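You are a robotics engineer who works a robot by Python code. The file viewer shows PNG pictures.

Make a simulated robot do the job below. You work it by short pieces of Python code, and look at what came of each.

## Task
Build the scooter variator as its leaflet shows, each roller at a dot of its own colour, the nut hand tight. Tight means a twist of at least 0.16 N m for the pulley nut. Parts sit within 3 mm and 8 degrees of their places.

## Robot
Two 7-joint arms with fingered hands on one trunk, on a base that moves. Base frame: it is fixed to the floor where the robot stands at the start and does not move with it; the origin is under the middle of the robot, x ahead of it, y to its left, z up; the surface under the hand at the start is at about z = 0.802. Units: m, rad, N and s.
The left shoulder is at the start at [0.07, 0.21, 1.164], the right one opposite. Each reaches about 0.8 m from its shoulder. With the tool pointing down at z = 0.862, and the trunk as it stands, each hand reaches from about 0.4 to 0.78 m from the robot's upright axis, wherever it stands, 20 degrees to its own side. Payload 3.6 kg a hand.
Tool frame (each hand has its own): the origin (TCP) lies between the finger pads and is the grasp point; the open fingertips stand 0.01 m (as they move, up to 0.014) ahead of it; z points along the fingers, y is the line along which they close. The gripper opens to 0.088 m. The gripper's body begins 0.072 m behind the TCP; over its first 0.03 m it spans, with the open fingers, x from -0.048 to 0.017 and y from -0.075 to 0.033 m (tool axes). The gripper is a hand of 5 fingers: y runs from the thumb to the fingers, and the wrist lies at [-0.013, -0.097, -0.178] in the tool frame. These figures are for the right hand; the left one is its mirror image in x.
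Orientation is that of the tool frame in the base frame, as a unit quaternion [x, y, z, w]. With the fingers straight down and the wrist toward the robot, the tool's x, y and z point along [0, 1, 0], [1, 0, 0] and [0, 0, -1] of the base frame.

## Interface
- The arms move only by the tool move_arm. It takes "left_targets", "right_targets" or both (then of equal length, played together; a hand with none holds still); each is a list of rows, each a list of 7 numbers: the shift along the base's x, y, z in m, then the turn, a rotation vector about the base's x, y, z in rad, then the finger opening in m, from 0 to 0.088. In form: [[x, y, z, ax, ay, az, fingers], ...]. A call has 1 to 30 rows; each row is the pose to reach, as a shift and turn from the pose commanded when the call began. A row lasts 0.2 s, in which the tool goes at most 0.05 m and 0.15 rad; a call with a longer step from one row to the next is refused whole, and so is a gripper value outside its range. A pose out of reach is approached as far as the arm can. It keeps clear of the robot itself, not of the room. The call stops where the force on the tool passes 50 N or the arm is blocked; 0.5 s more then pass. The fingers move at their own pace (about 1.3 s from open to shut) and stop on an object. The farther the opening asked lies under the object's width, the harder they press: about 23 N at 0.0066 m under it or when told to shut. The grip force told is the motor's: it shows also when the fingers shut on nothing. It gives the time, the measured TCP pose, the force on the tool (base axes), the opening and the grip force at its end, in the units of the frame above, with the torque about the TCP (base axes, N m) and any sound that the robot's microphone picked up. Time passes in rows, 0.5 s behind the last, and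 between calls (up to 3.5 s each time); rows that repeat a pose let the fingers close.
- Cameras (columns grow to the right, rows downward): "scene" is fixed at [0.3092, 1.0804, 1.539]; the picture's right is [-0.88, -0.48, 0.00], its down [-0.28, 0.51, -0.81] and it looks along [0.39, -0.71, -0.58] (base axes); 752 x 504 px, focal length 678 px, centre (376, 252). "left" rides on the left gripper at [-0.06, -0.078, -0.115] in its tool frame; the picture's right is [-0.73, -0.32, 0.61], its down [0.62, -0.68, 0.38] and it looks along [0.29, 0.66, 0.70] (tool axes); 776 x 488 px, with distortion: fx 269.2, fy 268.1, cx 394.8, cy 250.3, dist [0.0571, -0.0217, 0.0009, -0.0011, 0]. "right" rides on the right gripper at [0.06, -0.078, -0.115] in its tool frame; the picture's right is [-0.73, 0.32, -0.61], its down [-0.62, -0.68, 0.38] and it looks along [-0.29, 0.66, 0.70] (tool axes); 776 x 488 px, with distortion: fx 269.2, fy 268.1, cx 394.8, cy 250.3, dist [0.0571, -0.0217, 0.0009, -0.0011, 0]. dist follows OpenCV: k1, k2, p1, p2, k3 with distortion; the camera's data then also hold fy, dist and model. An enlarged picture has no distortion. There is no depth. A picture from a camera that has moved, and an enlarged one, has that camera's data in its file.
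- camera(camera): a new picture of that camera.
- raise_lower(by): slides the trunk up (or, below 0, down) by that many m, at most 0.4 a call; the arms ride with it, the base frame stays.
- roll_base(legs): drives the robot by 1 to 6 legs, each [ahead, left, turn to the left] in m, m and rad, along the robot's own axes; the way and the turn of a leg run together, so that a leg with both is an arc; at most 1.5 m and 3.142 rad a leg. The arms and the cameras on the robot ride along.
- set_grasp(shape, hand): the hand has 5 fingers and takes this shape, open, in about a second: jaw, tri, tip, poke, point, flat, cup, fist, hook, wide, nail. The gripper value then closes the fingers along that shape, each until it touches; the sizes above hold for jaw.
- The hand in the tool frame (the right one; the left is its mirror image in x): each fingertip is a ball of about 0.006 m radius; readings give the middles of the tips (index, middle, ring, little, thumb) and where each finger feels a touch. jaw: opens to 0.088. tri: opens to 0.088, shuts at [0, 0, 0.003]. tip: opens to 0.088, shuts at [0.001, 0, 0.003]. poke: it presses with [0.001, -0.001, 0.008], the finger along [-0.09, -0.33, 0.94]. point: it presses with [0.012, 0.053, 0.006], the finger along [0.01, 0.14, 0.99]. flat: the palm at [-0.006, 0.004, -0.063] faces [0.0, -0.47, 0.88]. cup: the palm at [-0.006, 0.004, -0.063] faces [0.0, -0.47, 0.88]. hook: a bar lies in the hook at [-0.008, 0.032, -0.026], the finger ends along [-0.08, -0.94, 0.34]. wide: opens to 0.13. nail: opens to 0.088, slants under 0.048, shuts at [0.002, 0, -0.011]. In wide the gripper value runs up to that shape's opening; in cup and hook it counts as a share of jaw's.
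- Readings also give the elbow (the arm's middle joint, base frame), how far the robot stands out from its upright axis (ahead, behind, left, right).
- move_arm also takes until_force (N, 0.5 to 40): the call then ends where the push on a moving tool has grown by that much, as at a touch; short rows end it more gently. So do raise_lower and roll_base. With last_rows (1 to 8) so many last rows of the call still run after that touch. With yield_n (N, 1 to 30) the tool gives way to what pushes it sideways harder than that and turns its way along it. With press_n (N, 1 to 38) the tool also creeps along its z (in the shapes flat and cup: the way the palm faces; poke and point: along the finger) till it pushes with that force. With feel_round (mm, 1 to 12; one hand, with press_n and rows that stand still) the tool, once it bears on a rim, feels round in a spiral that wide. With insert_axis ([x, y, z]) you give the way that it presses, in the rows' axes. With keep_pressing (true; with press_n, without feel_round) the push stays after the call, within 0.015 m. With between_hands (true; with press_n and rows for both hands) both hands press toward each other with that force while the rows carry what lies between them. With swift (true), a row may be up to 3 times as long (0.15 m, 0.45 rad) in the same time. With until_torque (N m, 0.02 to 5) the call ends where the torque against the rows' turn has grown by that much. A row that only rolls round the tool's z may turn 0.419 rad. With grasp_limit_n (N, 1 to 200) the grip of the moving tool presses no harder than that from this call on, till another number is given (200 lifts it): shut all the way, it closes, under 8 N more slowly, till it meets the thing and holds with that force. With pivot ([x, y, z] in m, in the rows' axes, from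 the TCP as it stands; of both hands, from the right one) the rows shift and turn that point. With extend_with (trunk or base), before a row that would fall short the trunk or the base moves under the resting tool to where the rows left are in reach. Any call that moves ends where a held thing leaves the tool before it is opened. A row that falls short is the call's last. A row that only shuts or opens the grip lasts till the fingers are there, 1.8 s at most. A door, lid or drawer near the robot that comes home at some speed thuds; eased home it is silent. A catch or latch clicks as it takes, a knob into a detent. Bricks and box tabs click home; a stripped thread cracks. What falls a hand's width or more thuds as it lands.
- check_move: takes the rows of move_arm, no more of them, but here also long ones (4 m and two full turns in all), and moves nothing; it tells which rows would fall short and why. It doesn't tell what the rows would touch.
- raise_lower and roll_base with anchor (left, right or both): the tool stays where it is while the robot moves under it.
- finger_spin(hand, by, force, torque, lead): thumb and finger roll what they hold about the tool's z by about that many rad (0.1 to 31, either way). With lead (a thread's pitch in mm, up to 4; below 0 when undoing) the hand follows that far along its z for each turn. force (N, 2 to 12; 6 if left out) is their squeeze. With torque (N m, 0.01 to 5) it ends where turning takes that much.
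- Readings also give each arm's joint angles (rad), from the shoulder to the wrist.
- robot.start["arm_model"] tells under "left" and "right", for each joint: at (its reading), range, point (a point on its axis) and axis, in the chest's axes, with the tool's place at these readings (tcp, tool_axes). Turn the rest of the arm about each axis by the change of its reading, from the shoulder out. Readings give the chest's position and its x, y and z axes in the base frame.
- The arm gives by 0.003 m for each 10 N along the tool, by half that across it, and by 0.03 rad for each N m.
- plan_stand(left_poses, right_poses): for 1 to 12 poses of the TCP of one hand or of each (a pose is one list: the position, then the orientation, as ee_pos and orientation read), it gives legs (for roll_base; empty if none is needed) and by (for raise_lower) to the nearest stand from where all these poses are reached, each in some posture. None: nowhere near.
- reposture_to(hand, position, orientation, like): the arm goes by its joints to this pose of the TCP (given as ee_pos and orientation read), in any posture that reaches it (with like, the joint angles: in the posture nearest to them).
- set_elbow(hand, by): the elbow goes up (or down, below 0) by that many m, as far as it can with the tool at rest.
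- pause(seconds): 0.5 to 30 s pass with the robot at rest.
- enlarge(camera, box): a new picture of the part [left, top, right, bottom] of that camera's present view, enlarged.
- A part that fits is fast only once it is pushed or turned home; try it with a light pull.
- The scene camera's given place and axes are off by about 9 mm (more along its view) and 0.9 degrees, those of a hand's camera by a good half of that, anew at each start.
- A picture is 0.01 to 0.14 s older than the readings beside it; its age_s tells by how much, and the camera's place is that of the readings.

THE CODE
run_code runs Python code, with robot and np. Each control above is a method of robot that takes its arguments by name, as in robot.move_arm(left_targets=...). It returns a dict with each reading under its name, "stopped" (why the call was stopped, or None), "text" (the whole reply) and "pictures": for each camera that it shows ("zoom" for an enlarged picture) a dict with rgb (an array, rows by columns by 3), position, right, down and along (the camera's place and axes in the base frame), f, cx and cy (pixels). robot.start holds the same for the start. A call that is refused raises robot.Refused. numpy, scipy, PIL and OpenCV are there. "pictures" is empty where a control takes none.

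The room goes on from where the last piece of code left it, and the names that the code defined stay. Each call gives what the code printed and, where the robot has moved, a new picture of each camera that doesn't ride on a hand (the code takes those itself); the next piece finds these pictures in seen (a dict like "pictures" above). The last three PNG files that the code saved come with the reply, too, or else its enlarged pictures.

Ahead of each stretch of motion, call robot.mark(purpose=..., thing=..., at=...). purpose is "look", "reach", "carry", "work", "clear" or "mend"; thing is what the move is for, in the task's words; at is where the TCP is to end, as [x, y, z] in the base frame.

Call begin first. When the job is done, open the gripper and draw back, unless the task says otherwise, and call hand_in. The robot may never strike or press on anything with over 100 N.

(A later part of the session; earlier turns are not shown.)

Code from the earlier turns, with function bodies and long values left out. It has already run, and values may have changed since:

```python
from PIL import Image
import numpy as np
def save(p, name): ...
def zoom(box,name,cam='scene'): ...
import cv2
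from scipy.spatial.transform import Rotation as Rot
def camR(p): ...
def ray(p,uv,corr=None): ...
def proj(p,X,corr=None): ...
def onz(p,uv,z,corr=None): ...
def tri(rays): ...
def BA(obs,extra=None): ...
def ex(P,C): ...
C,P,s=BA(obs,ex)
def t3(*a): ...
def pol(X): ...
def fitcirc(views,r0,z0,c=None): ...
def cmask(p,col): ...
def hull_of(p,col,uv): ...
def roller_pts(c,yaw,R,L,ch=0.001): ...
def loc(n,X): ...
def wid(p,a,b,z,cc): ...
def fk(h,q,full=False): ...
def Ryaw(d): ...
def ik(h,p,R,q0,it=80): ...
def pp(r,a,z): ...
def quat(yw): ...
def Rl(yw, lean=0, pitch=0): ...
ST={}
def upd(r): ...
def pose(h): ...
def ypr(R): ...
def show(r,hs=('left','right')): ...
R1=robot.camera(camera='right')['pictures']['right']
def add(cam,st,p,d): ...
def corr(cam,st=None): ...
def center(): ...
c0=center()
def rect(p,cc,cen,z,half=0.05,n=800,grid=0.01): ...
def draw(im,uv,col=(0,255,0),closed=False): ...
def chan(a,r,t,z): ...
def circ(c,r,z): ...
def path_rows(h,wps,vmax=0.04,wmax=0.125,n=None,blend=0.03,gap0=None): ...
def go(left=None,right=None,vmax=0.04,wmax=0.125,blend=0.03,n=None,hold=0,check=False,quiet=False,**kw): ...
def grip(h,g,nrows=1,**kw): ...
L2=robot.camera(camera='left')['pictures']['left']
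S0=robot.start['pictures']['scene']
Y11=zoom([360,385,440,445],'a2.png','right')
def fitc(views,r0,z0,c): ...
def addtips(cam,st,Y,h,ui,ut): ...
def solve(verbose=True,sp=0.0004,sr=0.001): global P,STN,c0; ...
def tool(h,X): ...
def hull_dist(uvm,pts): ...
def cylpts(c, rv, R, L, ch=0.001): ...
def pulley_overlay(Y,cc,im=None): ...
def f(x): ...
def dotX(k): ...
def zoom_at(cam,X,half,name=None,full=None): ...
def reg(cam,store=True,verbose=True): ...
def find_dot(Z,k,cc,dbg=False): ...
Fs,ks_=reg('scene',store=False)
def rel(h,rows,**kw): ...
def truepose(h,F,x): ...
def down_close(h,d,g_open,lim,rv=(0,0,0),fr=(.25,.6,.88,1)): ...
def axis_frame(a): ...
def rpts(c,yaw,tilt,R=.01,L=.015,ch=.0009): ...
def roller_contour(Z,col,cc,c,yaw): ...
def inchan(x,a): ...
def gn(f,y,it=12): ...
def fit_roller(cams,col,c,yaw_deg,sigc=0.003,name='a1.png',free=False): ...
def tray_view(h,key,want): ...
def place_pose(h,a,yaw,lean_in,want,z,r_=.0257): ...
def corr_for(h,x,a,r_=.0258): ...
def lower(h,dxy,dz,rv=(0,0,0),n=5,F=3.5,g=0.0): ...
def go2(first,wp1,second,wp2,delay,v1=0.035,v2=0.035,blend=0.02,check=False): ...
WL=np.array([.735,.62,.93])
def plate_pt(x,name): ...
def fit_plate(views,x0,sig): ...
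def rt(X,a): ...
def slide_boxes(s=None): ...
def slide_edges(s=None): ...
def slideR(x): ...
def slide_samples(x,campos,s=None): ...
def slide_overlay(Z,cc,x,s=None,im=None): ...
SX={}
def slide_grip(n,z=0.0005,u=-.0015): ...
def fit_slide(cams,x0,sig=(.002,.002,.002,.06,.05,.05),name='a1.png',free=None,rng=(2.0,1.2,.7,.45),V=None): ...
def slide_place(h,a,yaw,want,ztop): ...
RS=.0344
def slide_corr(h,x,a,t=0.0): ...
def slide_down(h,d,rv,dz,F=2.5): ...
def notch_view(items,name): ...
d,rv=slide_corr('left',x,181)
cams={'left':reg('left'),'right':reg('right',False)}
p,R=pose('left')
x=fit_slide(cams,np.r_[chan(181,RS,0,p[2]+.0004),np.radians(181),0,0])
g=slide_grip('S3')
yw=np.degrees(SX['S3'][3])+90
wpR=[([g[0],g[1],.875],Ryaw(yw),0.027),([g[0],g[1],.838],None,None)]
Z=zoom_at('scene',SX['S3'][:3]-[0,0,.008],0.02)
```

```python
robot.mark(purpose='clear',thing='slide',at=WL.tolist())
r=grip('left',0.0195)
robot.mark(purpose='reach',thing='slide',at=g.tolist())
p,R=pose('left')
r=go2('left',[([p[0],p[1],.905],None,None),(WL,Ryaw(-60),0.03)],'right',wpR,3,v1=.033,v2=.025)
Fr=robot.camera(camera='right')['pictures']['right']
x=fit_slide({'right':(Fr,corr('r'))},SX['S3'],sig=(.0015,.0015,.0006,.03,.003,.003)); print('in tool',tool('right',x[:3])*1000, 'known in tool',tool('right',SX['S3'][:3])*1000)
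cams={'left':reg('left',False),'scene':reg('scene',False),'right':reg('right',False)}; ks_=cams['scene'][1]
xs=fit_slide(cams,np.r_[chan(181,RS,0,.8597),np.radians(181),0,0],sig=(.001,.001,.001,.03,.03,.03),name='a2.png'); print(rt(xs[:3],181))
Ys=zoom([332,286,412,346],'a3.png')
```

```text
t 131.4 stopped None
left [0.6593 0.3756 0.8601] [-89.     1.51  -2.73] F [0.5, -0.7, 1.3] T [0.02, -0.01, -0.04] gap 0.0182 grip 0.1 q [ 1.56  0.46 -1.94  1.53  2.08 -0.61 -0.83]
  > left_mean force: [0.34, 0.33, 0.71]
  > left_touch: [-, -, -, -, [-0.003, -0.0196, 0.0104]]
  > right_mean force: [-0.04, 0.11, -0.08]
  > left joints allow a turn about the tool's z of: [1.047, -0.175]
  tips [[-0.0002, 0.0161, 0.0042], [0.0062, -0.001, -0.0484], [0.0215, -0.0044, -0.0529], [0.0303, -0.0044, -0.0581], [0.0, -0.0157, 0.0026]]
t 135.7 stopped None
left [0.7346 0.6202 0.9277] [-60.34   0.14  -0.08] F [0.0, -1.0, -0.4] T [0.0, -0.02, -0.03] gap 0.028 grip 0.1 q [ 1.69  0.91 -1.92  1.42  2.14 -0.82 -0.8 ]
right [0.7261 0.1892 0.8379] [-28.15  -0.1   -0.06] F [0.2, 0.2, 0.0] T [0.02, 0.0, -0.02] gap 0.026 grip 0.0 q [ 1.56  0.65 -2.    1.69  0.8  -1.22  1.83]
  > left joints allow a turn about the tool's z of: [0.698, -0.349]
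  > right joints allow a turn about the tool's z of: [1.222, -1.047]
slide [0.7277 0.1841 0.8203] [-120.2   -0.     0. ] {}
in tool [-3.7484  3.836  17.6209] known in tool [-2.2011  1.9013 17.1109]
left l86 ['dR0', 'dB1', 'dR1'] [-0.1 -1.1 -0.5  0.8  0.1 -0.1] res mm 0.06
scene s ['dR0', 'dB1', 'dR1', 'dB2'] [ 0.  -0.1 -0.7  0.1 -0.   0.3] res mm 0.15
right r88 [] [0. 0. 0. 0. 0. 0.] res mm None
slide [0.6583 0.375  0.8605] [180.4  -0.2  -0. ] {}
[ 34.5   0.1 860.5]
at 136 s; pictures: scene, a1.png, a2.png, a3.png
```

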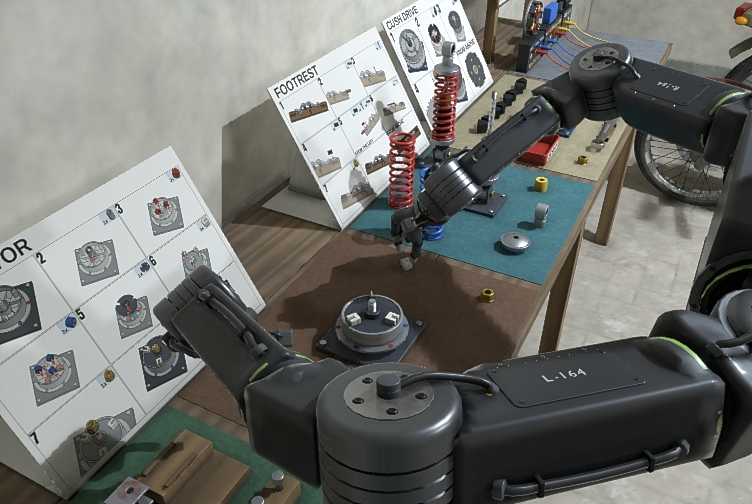

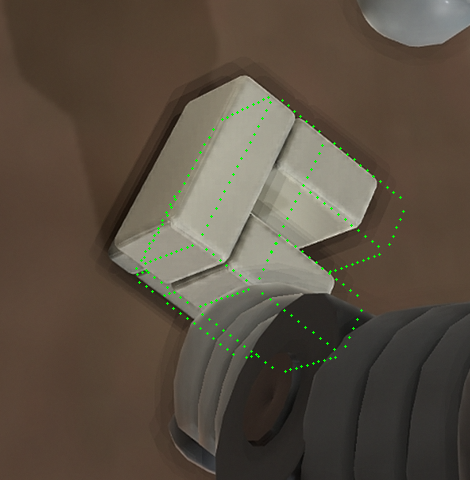

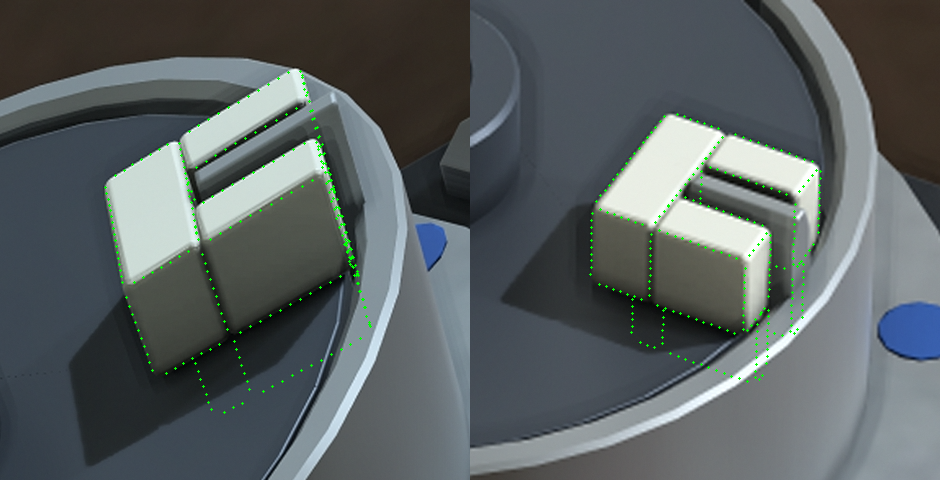

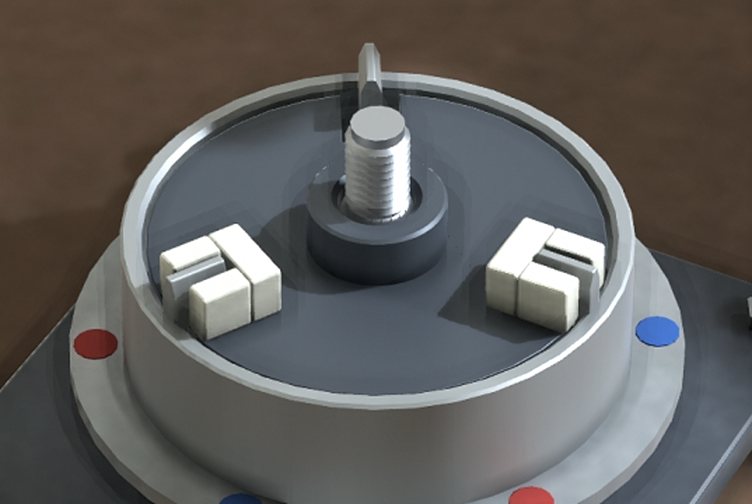

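```python
p,R=pose('right'); x0=x.copy(); x0[:3]+=R@[.003,0.0003,0]; x0[3]=np.radians(-119)
x=fit_slide({'right':(Fr,corr('r'))},x0,sig=(.0015,.0015,.0006,.03,.003,.003),rng=(1.2,.7,.45)); print('in tool',tool('right',x[:3])*1000)
x_=fit_slide({k:cams[k] for k in('left','scene')},SX['S3'],sig=(.0015,.0015,.0006,.03,.003,.003),name='a2.png'); print('in tool',tool('right',x_[:3])*1000,ST['right_fingertips'])
```

```text
slide [0.7297 0.1863 0.8192] [-119.6   -0.    -0.1] {}
in tool [-0.8228  4.5966 18.6965]
slide [0.7275 0.1855 0.8207] [-118.5   -0.2   -0.1] {}
in tool [-2.609   2.9975 17.1705] [[-0.0004, 0.0188, 0.0041], [-0.0074, -0.0028, -0.0399], [-0.0208, -0.0056, -0.0459], [-0.0303, -0.0069, -0.0517], [0.0003, -0.0191, 0.0022]]
at 136 s; pictures: a1.png, a2.png
```

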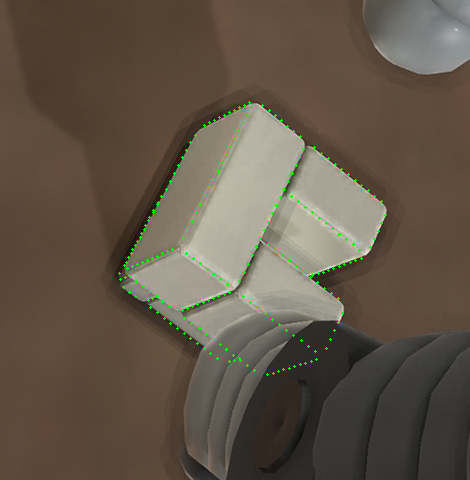

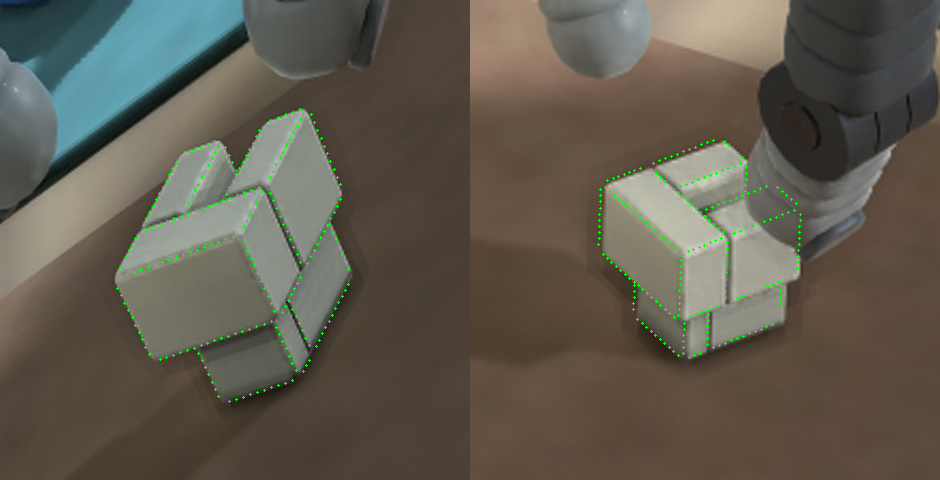

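```python
p,R=pose('right'); d=R@np.array([.0005,.0037,.0175]); print(d)
r=down_close('right',d,0.027,5,rv=(0,0,np.radians(-1)))
assert 0.006<ST['right_finger_gap']<0.017
wantS=[-.0015,-.0003,.0003]
tgt,Rt=slide_place('right',301,31,wantS,.883)
robot.mark(purpose='carry',thing='slide',at=[tgt[0],tgt[1],.86])
p,R=pose('right')
r=go(right=[([p[0],p[1],.893],None,None),([tgt[0],tgt[1],.895],Rt,None),(tgt,None,None)],vmax=0.028,blend=0.02)
cams={'right':reg('right'),'left':reg('left',False),'scene':reg('scene',False)}
p,R=pose('right'); x=fit_slide(cams,np.r_[p+R@wantS,np.radians(301),0,0]); print(rt(x[:3],301),'in tool',tool('right',x[:3])*1000)
notch_view([('right',301),('left',301),('scene',301)],'a2.png')
```

```text
[ 0.0035 -0.0013 -0.0175]
t 138.1 stopped None
right [0.73   0.1878 0.8214] [-29.49  -0.24  -0.27] F [0.0, -0.5, -0.6] T [0.04, 0.04, 0.01] gap 0.0108 grip 5.0 q [ 1.52  0.62 -2.    1.65  0.78 -1.21  1.85]
  > left_mean force: [-0.07, 0.14, -0.26]
  > right_mean force: [0.1, -0.02, 0.1]
  > right_touch: [[0.0009, 0.0072, 0.0038], -, -, -, [-0.0004, -0.0082, 0.0027]]
  > right joints allow a turn about the tool's z of: [1.222, -1.047]
  tips [[0.001, 0.0103, 0.0033], [-0.0074, -0.0025, -0.0458], [-0.0213, -0.0064, -0.0511], [-0.0295, -0.0067, -0.055], [-0.0009, -0.0137, 0.0022]]
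t 141.1 stopped None
right [0.7112 0.3476 0.8837] [30.92 -0.36  0.07] F [-0.4, -0.3, -0.9] T [0.03, -0.02, 0.05] gap 0.0093 grip 4.5 q [ 1.65  0.5  -1.98  1.7   1.04 -0.73  0.97]
  > right_touch: [[0.0007, 0.0072, 0.0044], -, -, -, [0.0014, -0.009, 0.0027]]
  > right joints allow a turn about the tool's z of: [1.92, -0.349]
right r89 ['dR1', 'dB2'] [ 0.9 -0.2  0.2 -0.1  0.4  0.3] res mm 0.05
left l90 ['dR0', 'dB1', 'dR1'] [-0.  -1.3 -0.4  0.8  0.1 -0.1] res mm 0.06
scene s ['dR0', 'dB1', 'dR1', 'dB2'] [ 0.  -0.1 -0.7  0.1 -0.   0.3] res mm 0.15
slide [0.7117 0.3451 0.8836] [301.1   1.3   1.4] {}
[ 36.    0.5 883.6] in tool [-2.4358 -0.8343  0.0697]
at 141 s; pictures: scene, a1.png, a2.png
```

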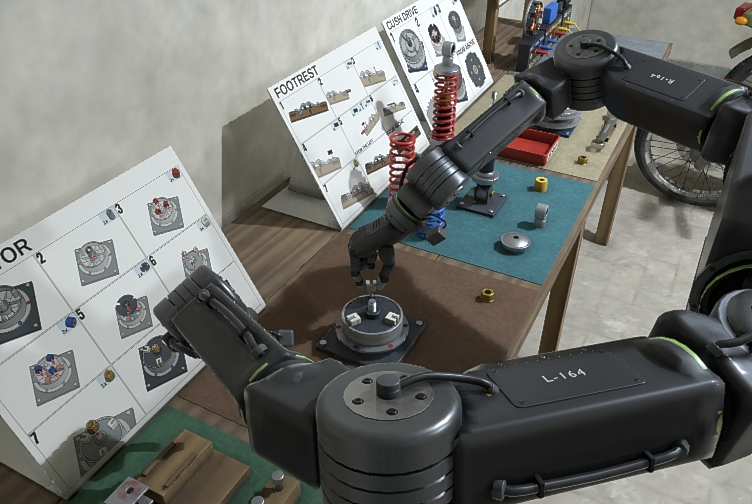

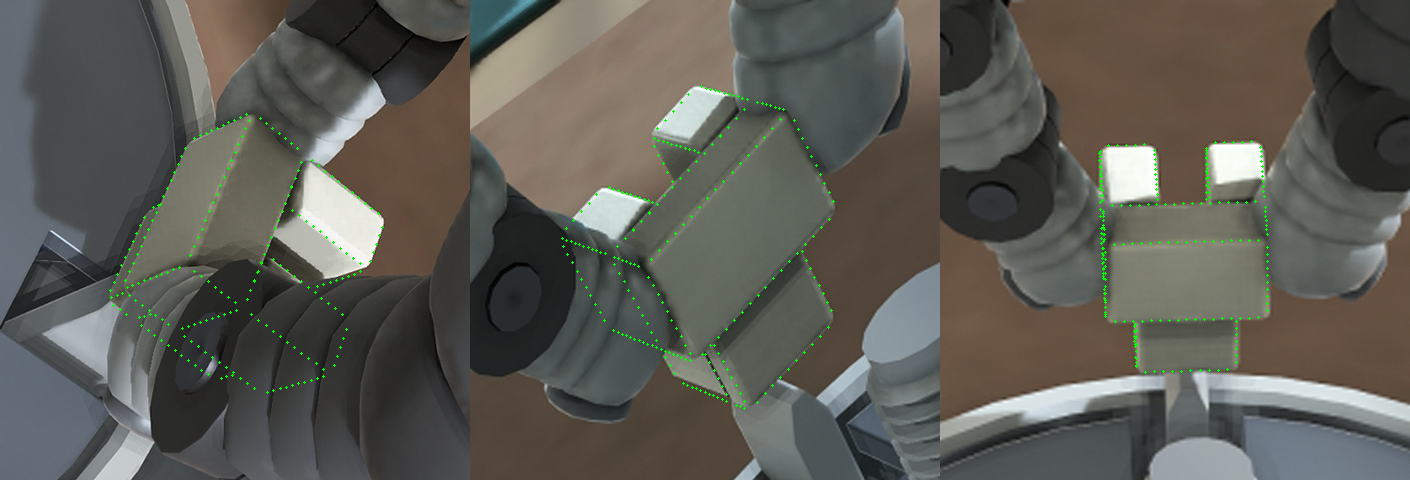

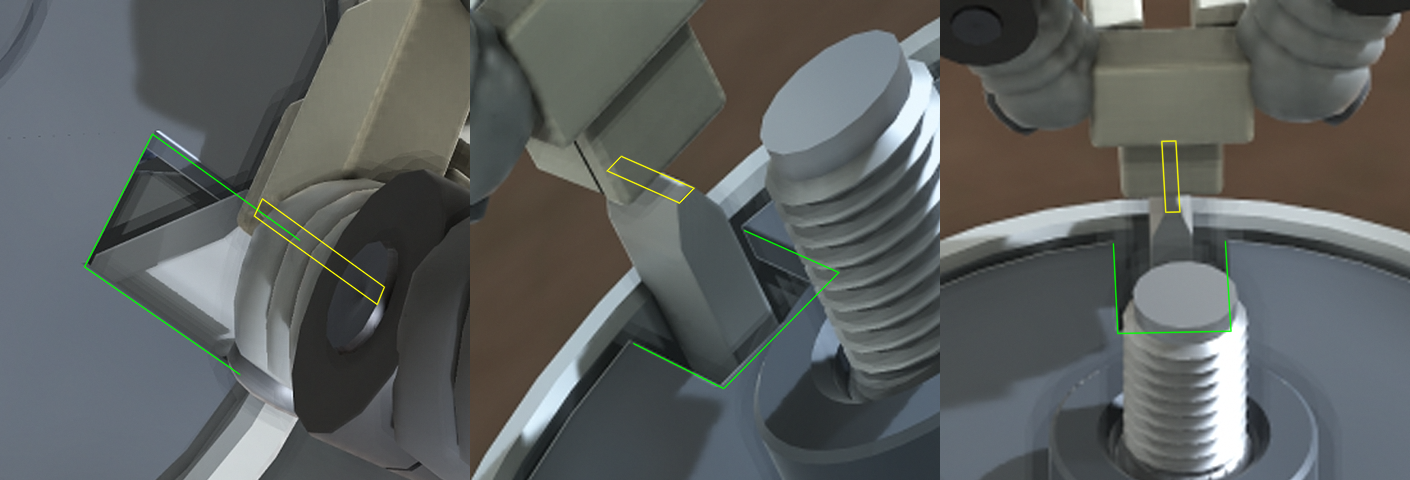

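```python
d,rv=slide_corr('right',x,301,t=.0001); print(d,np.degrees(rv))
r=slide_down('right',d,rv,x[2]-.8602)
cams={'right':reg('right'),'left':reg('left',False),'scene':reg('scene',False)}
p,R=pose('right'); x=fit_slide(cams,np.r_[chan(301,RS,0,p[2]),np.radians(301),0,0]); print(rt(x[:3],301),'in tool',tool('right',x[:3])*1000)
```

```text
[-0.0012  0.0012] [-1.3484 -1.432  -0.1354]
t 143.8 stopped None
right [0.7102 0.3489 0.8601] [30.93  1.03 -0.98] F [-0.8, 1.1, 1.2] T [-0.02, 0.02, 0.03] gap 0.0092 grip 5.3 q [ 1.6   0.49 -1.98  1.69  0.92 -0.74  1.03]
  > right_touch: [[0.002, 0.0068, 0.0048], -, -, -, [0.0005, -0.01, 0.0043]]
  > right joints allow a turn about the tool's z of: [1.92, -0.349]
right r92 ['dR1', 'dB2'] [ 0.5 -0.2 -0.5 -0.1  0.1  0.2] res mm 0.06
left l93 ['dR0', 'dB1', 'dR1'] [-0.  -1.2 -0.4  0.8  0.1 -0.1] res mm 0.06
scene s ['dR0', 'dB1', 'dR1', 'dB2'] [ 0.  -0.1 -0.8  0.1  0.   0.3] res mm 0.15
slide [0.7098 0.3466 0.8594] [301.6  -0.4  -0.2] {}
[ 33.7  -0.3 859.4] in tool [-1.7248 -1.5195  0.6843]
at 144 s; pictures: scene, a1.png
```

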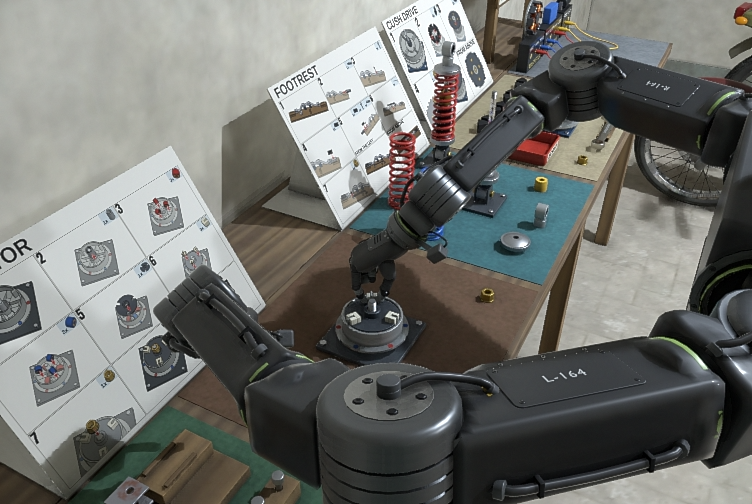

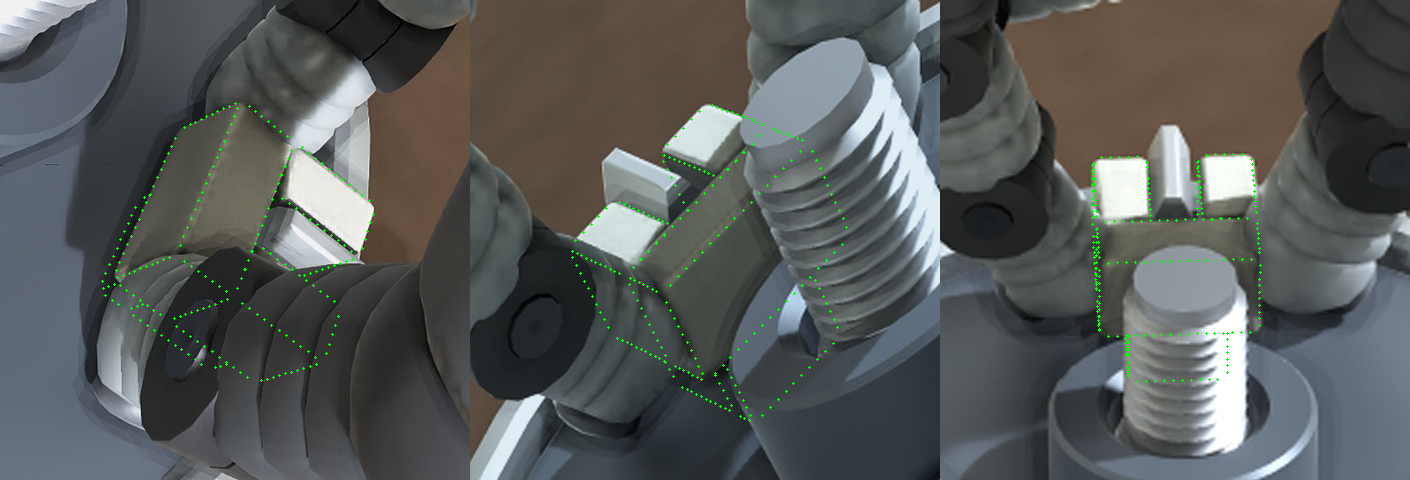

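```python
Fr,kr=cams['right']
Z=zoom_at('right',np.r_[c0,.869],0.014,'a1.png')
v=(np.array(Z['position'])[:2]-c0); v/=np.linalg.norm(v); a0=np.arctan2(v[1],v[0])
zs=np.linspace(.880,.858,440); an=a0+np.linspace(-1.1,1.1,300)
A,Zz=np.meshgrid(an,zs); X=np.c_[c0[0]+.0057*np.cos(A.ravel()),c0[1]+.0057*np.sin(A.ravel()),Zz.ravel()]
uv=proj(Z,X,kr).reshape(440,300,2).astype(np.float32); im=cv2.remap(Z['rgb'],uv[...,0],uv[...,1],cv2.INTER_CUBIC); Image.fromarray(cv2.resize(im,None,fx=1.5,fy=1.5)).save('a2.png')
pr=im[110:360,120:180].mean((1,2)); pr=pr-cv2.GaussianBlur(pr[:,None],(0,0),15)[:,0]
ps=np.linspace(1,2.5,151); print('pitch',ps[np.argmax([abs(np.sum(pr*np.exp(2j*np.pi*np.arange(250)*22/439/q))) for q in ps])])
hx=np.array([onz(Y11,uv,P['nut'][2],corr('r','r2')) for uv in [(386,89),(490,122),(524,269),(457,394),(347,367),(313,208)]]); d=hx-hx.mean(0)
print(hx.mean(0),P['nut'],np.hypot(d[:,0],d[:,1]),np.degrees(np.arctan2(d[:,1],d[:,0]))%60)
Zn=zoom_at('scene',P['nut'],0.03,'a3.png'); print(proj(Zn,P['nut'],corr('s')))
```

```text
pitch 1.75
[0.5691 0.1944 0.8167] [0.5691 0.1943 0.8167] [0.011  0.011  0.0109 0.0109 0.011  0.0109] [11.9446 11.1985 11.6706 11.6559 11.5701 11.8381]
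[[382.8806 255.4053]]
at 144 s; pictures: a1.png, a2.png, a3.png
```

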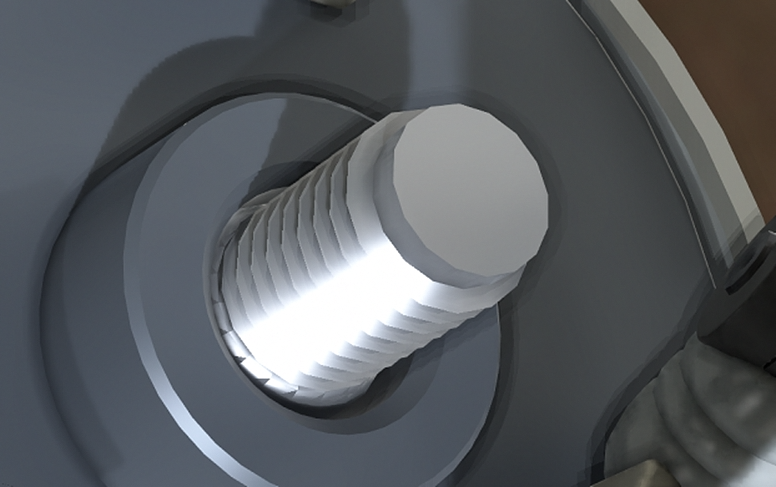

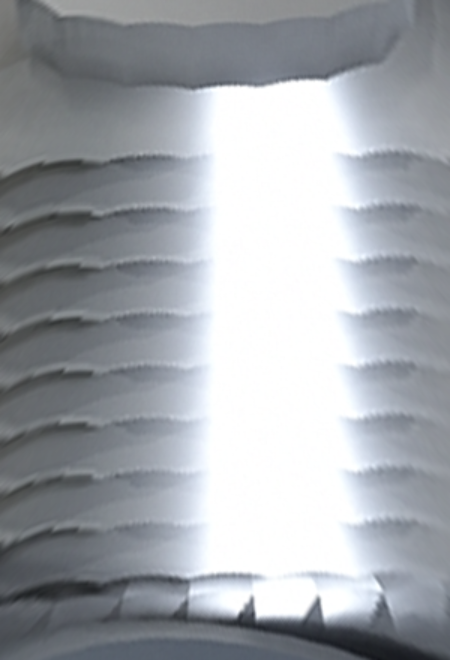

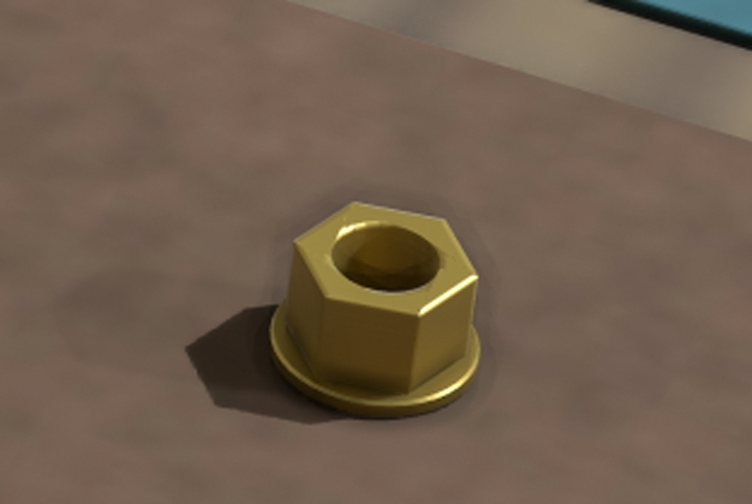

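```python
robot.mark(purpose='clear',thing='slide',at=[tgt[0],tgt[1],.895])
r=grip('right',0.0195)
g=np.array([.5691,.1944,.8147])
robot.mark(purpose='reach',thing='pulley nut',at=g.tolist())
p,R=pose('right')
r=go(right=[([p[0],p[1],.898],None,None),([g[0],g[1],.885],Ryaw(41.7),0.032),([g[0],g[1],.834],None,None)],vmax=0.033,blend=0.02)
print(ST['right_fingertips'])
Yr=zoom_at('right',P['nut'],0.025,'a1.png')
Ys=zoom_at('scene',P['nut']+[0,0,.008],0.035,'a2.png')
cams={'left':reg('left',False),'scene':reg('scene',False)}
for a in (61,181,301):
    xs=fit_slide(cams,np.r_[chan(a,RS,0,.8597),np.radians(a),0,0],sig=(.001,.001,.001,.03,.03,.03),name=None); print(rt(xs[:3],a))
zoom([332,286,412,346],'a3.png');
```

```text
t 145.4 stopped None
right [0.7097 0.3498 0.8585] [30.93  1.03 -0.98] F [0.5, 0.6, 1.1] T [-0.01, 0.0, 0.0] gap 0.0223 grip 4.6 q [ 1.6   0.49 -1.98  1.69  0.92 -0.74  1.03]
  > left_mean force: [0.03, -0.21, 0.02]
  > right_mean force: [0.09, 0.09, 1.65]
  > right_touch: [[0.0026, 0.0179, 0.0108], -, -, -, [0.0038, -0.0229, 0.0101]]
  > right joints allow a turn about the tool's z of: [1.92, -0.349]
  tips [[0.0012, 0.0164, 0.004], [-0.0071, -0.0036, -0.0455], [-0.0205, -0.0051, -0.052], [-0.0306, -0.0058, -0.0571], [0.001, -0.0198, 0.0028]]
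t 148.8 stopped None
right [0.5695 0.1909 0.8342] [41.74  0.15  0.06] F [-0.3, 0.2, -0.1] T [0.05, 0.0, 0.04] gap 0.0273 grip 0.1 q [ 1.6   1.18 -2.12  2.22  0.82 -0.57  0.66]
  > right joints allow a turn about the tool's z of: [2.094, -0.175]
[[0.0002, 0.0215, 0.0042], [-0.0072, -0.0032, -0.0399], [-0.0213, -0.0056, -0.0472], [-0.0312, -0.0077, -0.0523], [0.0005, -0.0223, 0.0029]]
left l95 ['dR0', 'dB1', 'dR1'] [ 1.  -0.  -0.2  0.3  0.5  0.7] res mm 0.05
scene s ['dR0', 'dB1', 'dR1', 'dB2'] [ 0.  -0.1 -0.7  0.1  0.   0.3] res mm 0.16
slide [0.709  0.4054 0.8601] [61.2 -0.8  0.2] {}
[ 33.8   0.2 860.1]
slide [0.658  0.3755 0.8607] [181.3  -0.   -0.1] {}
[ 34.7  -0.5 860.7]
slide [0.7116 0.3454 0.8587] [299.5  -2.1   0. ] {}
[ 35.7   0.6 858.7]
at 149 s; pictures: scene, a1.png, a2.png, a3.png
```

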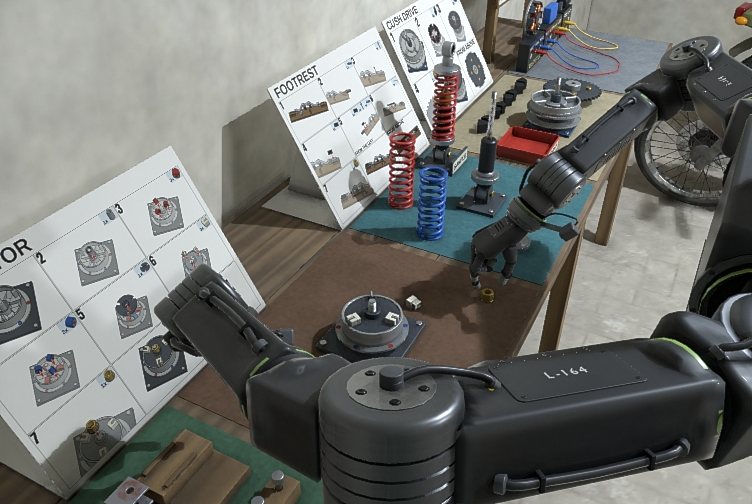

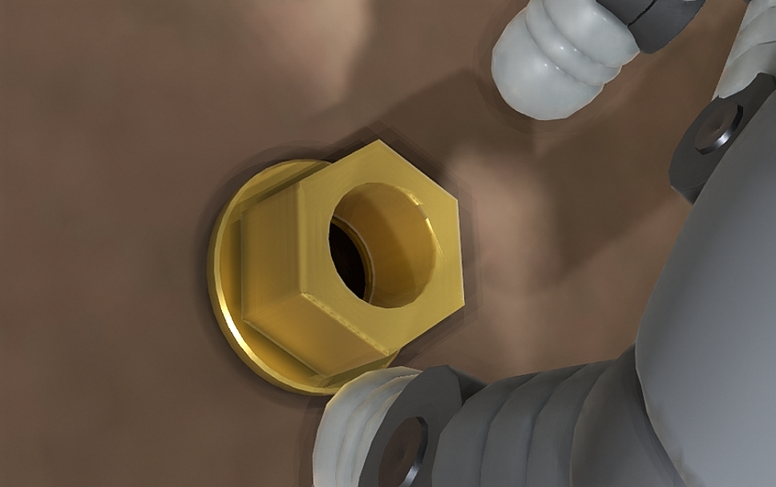

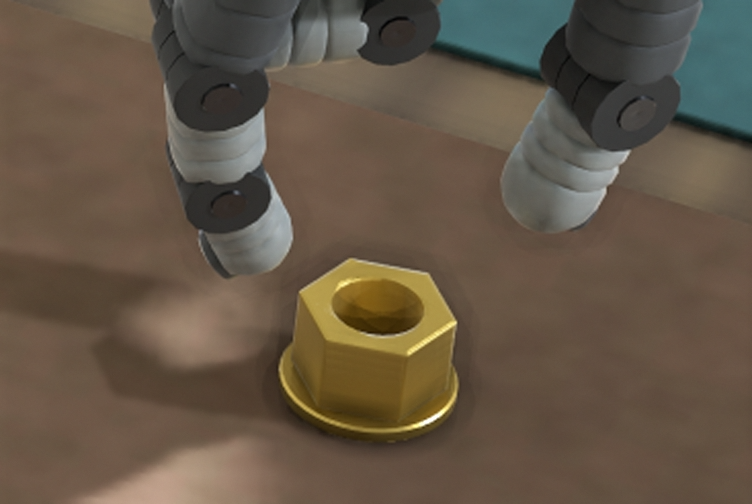

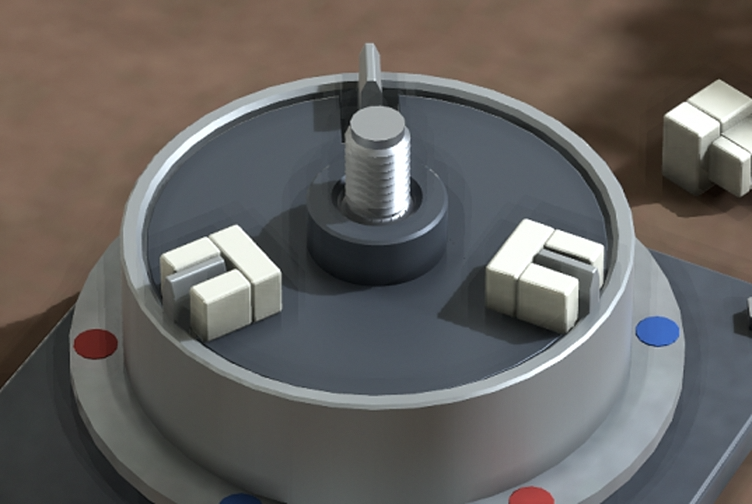

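```python
Xs=onz(seen['scene'],(413,302),.811,corr('s')); print(Xs)
Ys=zoom_at('scene',Xs,0.03,'a1.png'); Yr=zoom_at('right',Xs,0.03,'a2.png'); Yl=zoom_at('left',Xs,0.04,'a3.png')
print(r['text'][-600:])
```

```text
[0.6704 0.2742 0.811 ]
right_shape: tip
right_fingertips: [[0.0002, 0.0215, 0.0042], [-0.0072, -0.0032, -0.0399], [-0.0213, -0.0056, -0.0472], [-0.0312, -0.0077, -0.0523], [0.0005, -0.0223, 0.0029]]
right_joint angles: [1.599, 1.183, -2.124, 2.215, 0.82, -0.574, 0.658]
right_elbow: [0.3596, -0.1041, 1.1426]
right joints allow a turn about the tool's z of: [2.094, -0.175]
trunk travel left (down, up): [-0.691, 0.249]
robot x, y, heading: [0.1459, 0.3823, 0.001]
stands out: [0.64, 0.267, 0.505, 0.557]
chest position: [0.1529, 0.3826, 1.1524]
chest axes: [[1.0, -0.0017, -0.0027], [0.0017, 1.0, 0.0], [0.0027, 0.0, 1.0]]
at 149 s; pictures: a1.png, a2.png, a3.png
```

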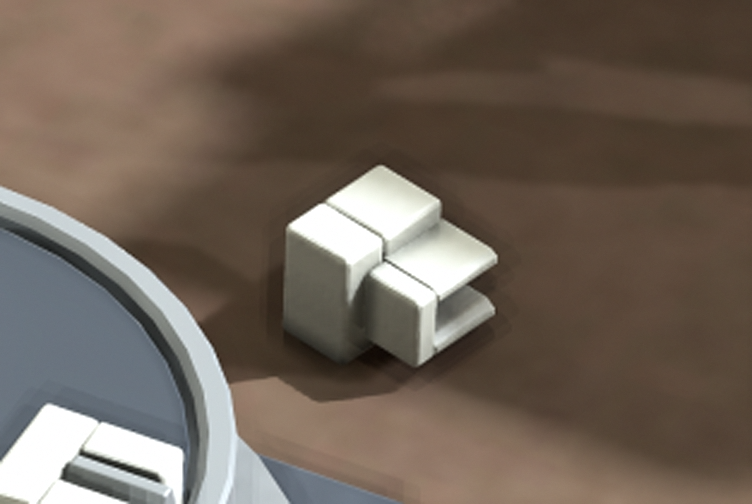

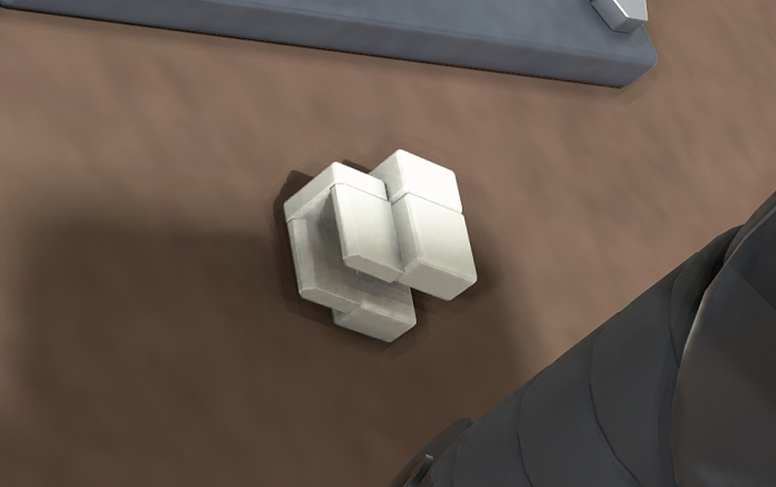

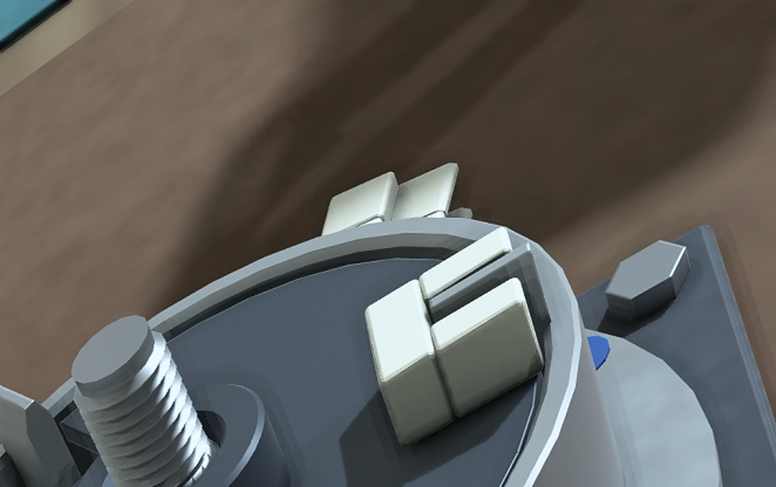

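```python
RB=np.eye(3)
def slideR(x): return Rot.from_rotvec([x[4],x[5],0]).as_matrix()@Rot.from_euler('z',x[3]).as_matrix()@RB
RBlie=np.array([[1,0,0],[0,0,-1],[0,1,0.]]).T
Fr,kr=reg('right',False)
A,e=t3((Ys,(286,226),corr('s')),(Yr,(400,149),kr)); B,e2=t3((Ys,(381,164),corr('s')),(Yr,(477,279),kr)); print(A,B,e,e2,np.degrees(np.arctan2(*(B-A)[1::-1])))
RB=RBlie
x0=np.r_[(A+B)/2-[0,0,.0079],np.arctan2(*(B-A)[1::-1]),0,0]
xl=fit_slide(None,x0,V=[(Ys,ks_,'s'),(Yr,kr,'r')],rng=(1.2,.7,.45)); print(slideR(xl))
RB=np.eye(3)
print('spring top',t3((S0,(432,171),corr('s')),(R1,(470,460),corr('r','r1'))))
print('table edge',[onz(L2,uv,0.80,corr('l','l2')) for uv in [(609,270),(622,70),(624,10)]],'mat edge',[onz(L2,uv,0.802,corr('l','l2')) for uv in [(593,212),(610,20)]])
```

```text
right r97 ['dR1', 'dB2', 'dR2'] [ 0.7  0.1 -2.   0.8 -0.2  1.9] res mm 0.22
[0.6765 0.2851 0.8177] [0.6749 0.2664 0.8182] [3.1 3.1] [0.2 0.2] -94.88971811707147
slide [0.6772 0.2739 0.8103] [-105.2   -0.7    0.3] {}
[[-0.263  -0.0048  0.9648]
 [-0.9647 -0.0115 -0.263 ]
 [ 0.0124 -0.9999 -0.0016]]
spring top (array([0.7315, 0.0826, 0.9526]), array([1., 1.]))
table edge [array([0.474 , 0.6629, 0.8   ]), array([0.4791, 0.4472, 0.8   ]), array([0.4825, 0.357 , 0.8   ])] mat edge [array([0.4882, 0.6103, 0.802 ]), array([0.4941, 0.3673, 0.802 ])]
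at 149 s; pictures: a1.png
```

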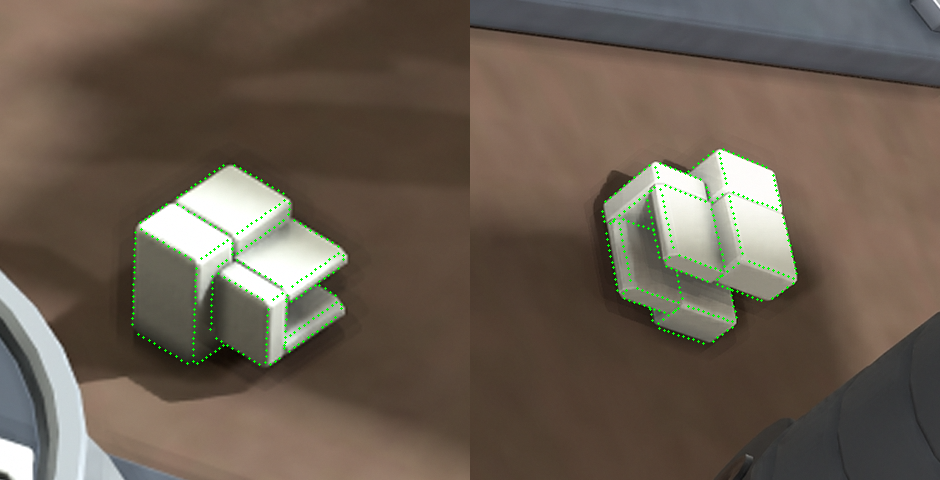

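```python
RB=RBlie; xl[4:]=0; Rs=slideR(xl); RB=np.eye(3)
al=np.radians(13); yt=-Rs[:,0]; zt=-(np.cos(al)*np.array([0,0,1.])+np.sin(al)*Rs[:,2]); Rp=np.c_[np.cross(yt,zt),yt,zt]
gp=xl[:3]+Rs@[-.00015,0,-.0047]; gp[2]=.8112; Pp=gp-Rp@[0,-.0003,.0033]
Rrel=Rp.T@Rs; prel=Rp.T@(xl[:3]-Pp); print(Pp,prel)
ch=np.array(ST['chest position'])
q,e,m,el=ik('right',Pp-ch,Rp,ST['right_joint angles']); print('pick',q,e,m,el+ch,fk('right',q,True)[2][5]+ch)
for xy in [(.525,.34),(.53,.30),(.53,.39)]:
  for hd in (240,255,270,285):
    Rs2=Rot.from_euler('z',hd,degrees=True).as_matrix(); Rq=Rs2@Rrel.T; Pq=np.r_[xy,.8200]-Rq@prel
    qq=q.copy()
    for t in np.linspace(0,1,8)[1:]:
        qq,e,m,el=ik('right',Pp+(Pq-Pp)*t-ch,Rot.from_rotvec(Rot.from_matrix(Rq@Rp.T).as_rotvec()*t).as_matrix()@Rp,qq,25)
    print(xy,hd,Pq,np.round(qq,2),round(e,4),round(m,2),'elbow',np.round(el+ch,2),'wrist',np.round(fk('right',qq,True)[2][5]+ch,3),'cam',np.round(Pq+Rq@[.06,-.078,-.115],3))
```

```text
[0.6735 0.2754 0.8144] [-0.0048 -0.0005  0.0031]
pick [ 1.1121  0.642  -1.3716  1.3303  1.8498 -1.0427 -0.7665] 2.2089683876816922e-16 0.37104816958687503 [0.4588 0.0098 1.0415] [0.6985 0.1681 0.9849]
(0.525, 0.34) 240 [0.5217 0.3424 0.816 ] [-0.12  0.39 -1.09  2.1  -1.21 -1.04 -0.13] 0.0 0.37 elbow [0.2  0.08 0.86] wrist [0.326 0.344 0.868] cam [0.374 0.338 0.783]
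(0.525, 0.34) 255 [0.5212 0.3415 0.816 ] [ 0.08  0.63 -1.26  2.18 -1.07 -0.94 -0.02] 0.0 0.33 elbow [0.25 0.01 0.89] wrist [0.331 0.292 0.868] cam [0.38  0.299 0.783]
(0.525, 0.34) 270 [0.5209 0.3405 0.816 ] [ 0.05  0.78 -1.15  2.21 -1.   -0.58 -0.02] 0.0 0.3 elbow [ 0.24 -0.03  0.92] wrist [0.35  0.244 0.868] cam [0.395 0.262 0.783]
(0.525, 0.34) 285 [0.5209 0.3394 0.816 ] [-0.08  0.82 -0.88  2.18 -0.51 -0.13 -0.49] 0.0 0.33 elbow [ 0.22 -0.04  0.92] wrist [0.381 0.202 0.868] cam [0.42  0.232 0.783]
(0.53, 0.3) 240 [0.5267 0.3024 0.816 ] [-0.08  0.54 -1.09  2.16 -1.16 -1.06 -0.05] 0.0 0.35 elbow [0.21 0.04 0.88] wrist [0.331 0.304 0.868] cam [0.379 0.298 0.783]
(0.53, 0.3) 255 [0.5262 0.3015 0.816 ] [ 0.08  0.77 -1.23  2.22 -1.08 -0.9   0.08] 0.0 0.29 elbow [ 0.25 -0.02  0.91] wrist [0.336 0.252 0.868] cam [0.385 0.259 0.783]
(0.53, 0.3) 270 [0.5259 0.3004 0.816 ] [-0.07  0.87 -0.99  2.23 -1.07 -0.46  0.09] 0.0 0.29 elbow [ 0.22 -0.05  0.94] wrist [0.355 0.204 0.868] cam [0.4   0.222 0.783]
(0.53, 0.3) 285 [0.5259 0.2994 0.816 ] [-0.18  0.89 -0.73  2.18 -0.39 -0.01 -0.56] 0.0 0.34 elbow [ 0.21 -0.06  0.94] wrist [0.386 0.162 0.868] cam [0.425 0.192 0.783]
(0.53, 0.39) 240 [0.5267 0.3924 0.816 ] [-0.1   0.21 -1.11  1.98 -1.25 -1.04 -0.18] 0.0 0.37 elbow [0.2  0.13 0.85] wrist [0.331 0.394 0.868] cam [0.379 0.388 0.783]
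(0.53, 0.39) 255 [0.5262 0.3915 0.816 ] [ 0.1   0.46 -1.28  2.09 -1.05 -0.97 -0.11] 0.0 0.43 elbow [0.26 0.06 0.87] wrist [0.336 0.342 0.868] cam [0.385 0.349 0.783]
(0.53, 0.39) 270 [0.5259 0.3905 0.816 ] [ 0.16  0.62 -1.26  2.14 -0.93 -0.68 -0.11] 0.0 0.37 elbow [0.27 0.01 0.89] wrist [0.355 0.294 0.868] cam [0.4   0.312 0.783]
(0.53, 0.39) 285 [0.5259 0.3894 0.816 ] [ 0.07  0.7  -1.05  2.14 -0.54 -0.26 -0.47] 0.0 0.37 elbow [ 0.25 -0.01  0.9 ] wrist [0.386 0.252 0.868] cam [0.425 0.282 0.783]
at 149 s; pictures: none, as the robot has not moved
```

```python
HD=278; XY=(.528,.375)
Rq=Rot.from_euler('z',HD,degrees=True).as_matrix()@Rrel.T; Pq=np.r_[XY,.8200]-Rq@prel
p,R=pose('right')
def row(P_,R_,g): return list(P_-p)+list(Rot.from_matrix(R_@R.T).as_rotvec())+[g]
def mid(Ra,Rb,t): return Rot.from_rotvec(Rot.from_matrix(Rb@Ra.T).as_rotvec()*t).as_matrix()@Ra
Pu=np.r_[Pp[:2],.885];Pv=np.r_[Pq[:2],.885]
rows=[row(p+[0,0,.03],R,.03),row(Pp-Rp[:,2]*.05,Rp,.03),row(Pp,Rp,.03),row(Pu,Rp,.03)]+[row(Pu+(Pv-Pu)*t,mid(Rp,Rq,t),.03) for t in(.25,.5,.75,1)]+[row(Pq,Rq,.03),row(Pv,Rq,.03)]
Rg=Ryaw(HD+90-360); Pg=np.r_[XY,.885]
rows+=[row(Pv+(Pg-Pv)*t,mid(Rq,Rg,t),.03) for t in(.25,.5,.75,1)]+[row(np.r_[XY,.8205],Rg,.03)]
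print(robot.check_move(right_targets=np.array(rows).tolist())['text'])
print(np.degrees(np.linalg.norm(Rot.from_matrix(Rq@Rp.T).as_rotvec())),np.degrees(np.linalg.norm(Rot.from_matrix(Rg@Rq.T).as_rotvec())))
```

```text
right hand would fall short: row 13, 14, 15 (row 13: the arm would meet the robot's body; short by 0.0 m and 0.052 rad; another posture of the arm reaches the last pose; with extend_with the robot looks for a place from which the rows are in reach)
right fingertips at the last pose, as now bent (base frame): [[0.548, 0.38, 0.817], [0.526, 0.37, 0.861], [0.524, 0.355, 0.868], [0.525, 0.345, 0.873], [0.506, 0.374, 0.818]]
92.32663579809628 112.80055230851633
at 149 s; pictures: scene
```

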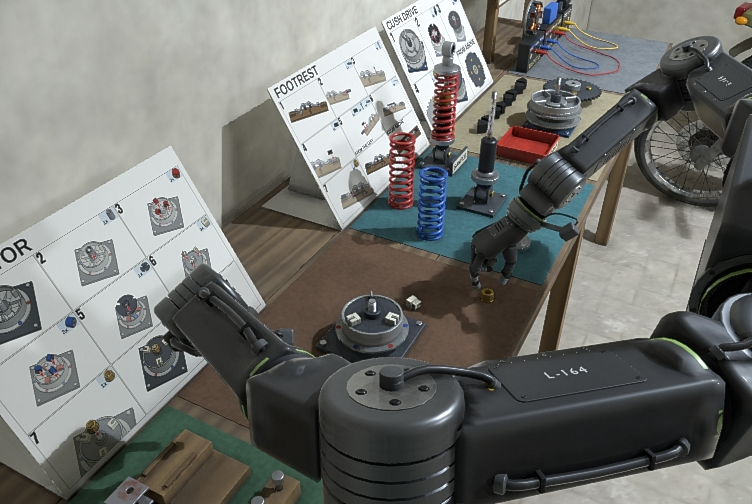

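```python
def chain(HD,XY,mode):
    Rq=Rot.from_euler('z',HD,degrees=True).as_matrix()@Rrel.T; Pq=np.r_[XY,.8200]-Rq@prel; Pv=np.r_[Pq[:2],.885]
    rows=[row(p+[0,0,.03],R,.03),row(Pp-Rp[:,2]*.05,Rp,.03),row(Pp,Rp,.03),row(Pu,Rp,.03)]+[row(Pu+(Pv-Pu)*t,mid(Rp,Rq,t),.03) for t in(.25,.5,.75,1)]+[row(Pq,Rq,.03),row(Pv,Rq,.03)]
    Rg=Ryaw(HD+90-360); Pg=np.r_[XY,.885]
    if mode==0: rows+=[row(Pv+(Pg-Pv)*t,mid(Rq,Rg,t),.03) for t in(.25,.5,.75,1)]
    else:
        Rm=Ryaw(HD-180-20); rows+=[row(Pg+[.02,-.02,0],mid(Rq,Rm,t),.03) for t in(.5,1)]+[row(Pg,mid(Rm,Rg,t),.03) for t in(.5,1)]
    rows+=[row(np.r_[XY,.8205],Rg,.03)]
    print(HD,XY,mode,robot.check_move(right_targets=np.array(rows).tolist())['text'].split('\n')[0][:170])
for HD in (255,266,278):
    for XY in ((.528,.375),(.535,.29)):
        for mode in (0,1): chain(HD,XY,mode)
```

```text
255 (0.528, 0.375) 0 right hand would fall short: row 13, 14, 15 (row 13: the arm would meet the robot's body; short by 0.001 m and 0.332 rad; another posture of the arm reaches the last pose
255 (0.528, 0.375) 1 right hand would fall short: row 12, 13, 14, 15 (row 12: the arm would meet the robot's body; short by 0.0 m and 0.663 rad; another posture of the arm reaches the last po
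255 (0.535, 0.29) 0 right hand would fall short: row 13, 14, 15 (row 13: the arm would meet the robot's body; short by 0.001 m and 0.122 rad; another posture of the arm reaches the last pose
255 (0.535, 0.29) 1 right hand would fall short: row 11, 12 (row 11: joint 4 at its end (1 is at the shoulder); short by 0.02 m and 0.436 rad; another posture of the arm reaches the last pos
266 (0.528, 0.375) 0 right hand would fall short: row 13, 14, 15 (row 13: the arm would meet the robot's body; short by 0.001 m and 0.157 rad; another posture of the arm reaches the last pose
266 (0.528, 0.375) 1 every row is in reach
266 (0.535, 0.29) 0 right hand would fall short: row 12, 14, 15 (row 12: joint 4, 6 at its end (1 is at the shoulder); short by 0.002 m and 0.244 rad; another posture of the arm reaches the 
266 (0.535, 0.29) 1 right hand would fall short: row 11 (row 11: joint 4 at its end (1 is at the shoulder); short by 0.017 m and 0.401 rad; another posture of the arm reaches the last pose; 
278 (0.528, 0.375) 0 right hand would fall short: row 13, 14, 15 (row 13: the arm would meet the robot's body; short by 0.0 m and 0.052 rad; another posture of the arm reaches the last pose; 
278 (0.528, 0.375) 1 every row is in reach
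278 (0.535, 0.29) 0 right hand would fall short: row 12, 13, 14, 15 (row 12: joint 4 at its end (1 is at the shoulder); short by 0.001 m and 0.471 rad; another posture of the arm reaches the
278 (0.535, 0.29) 1 every row is in reach
at 149 s; pictures: scene
```

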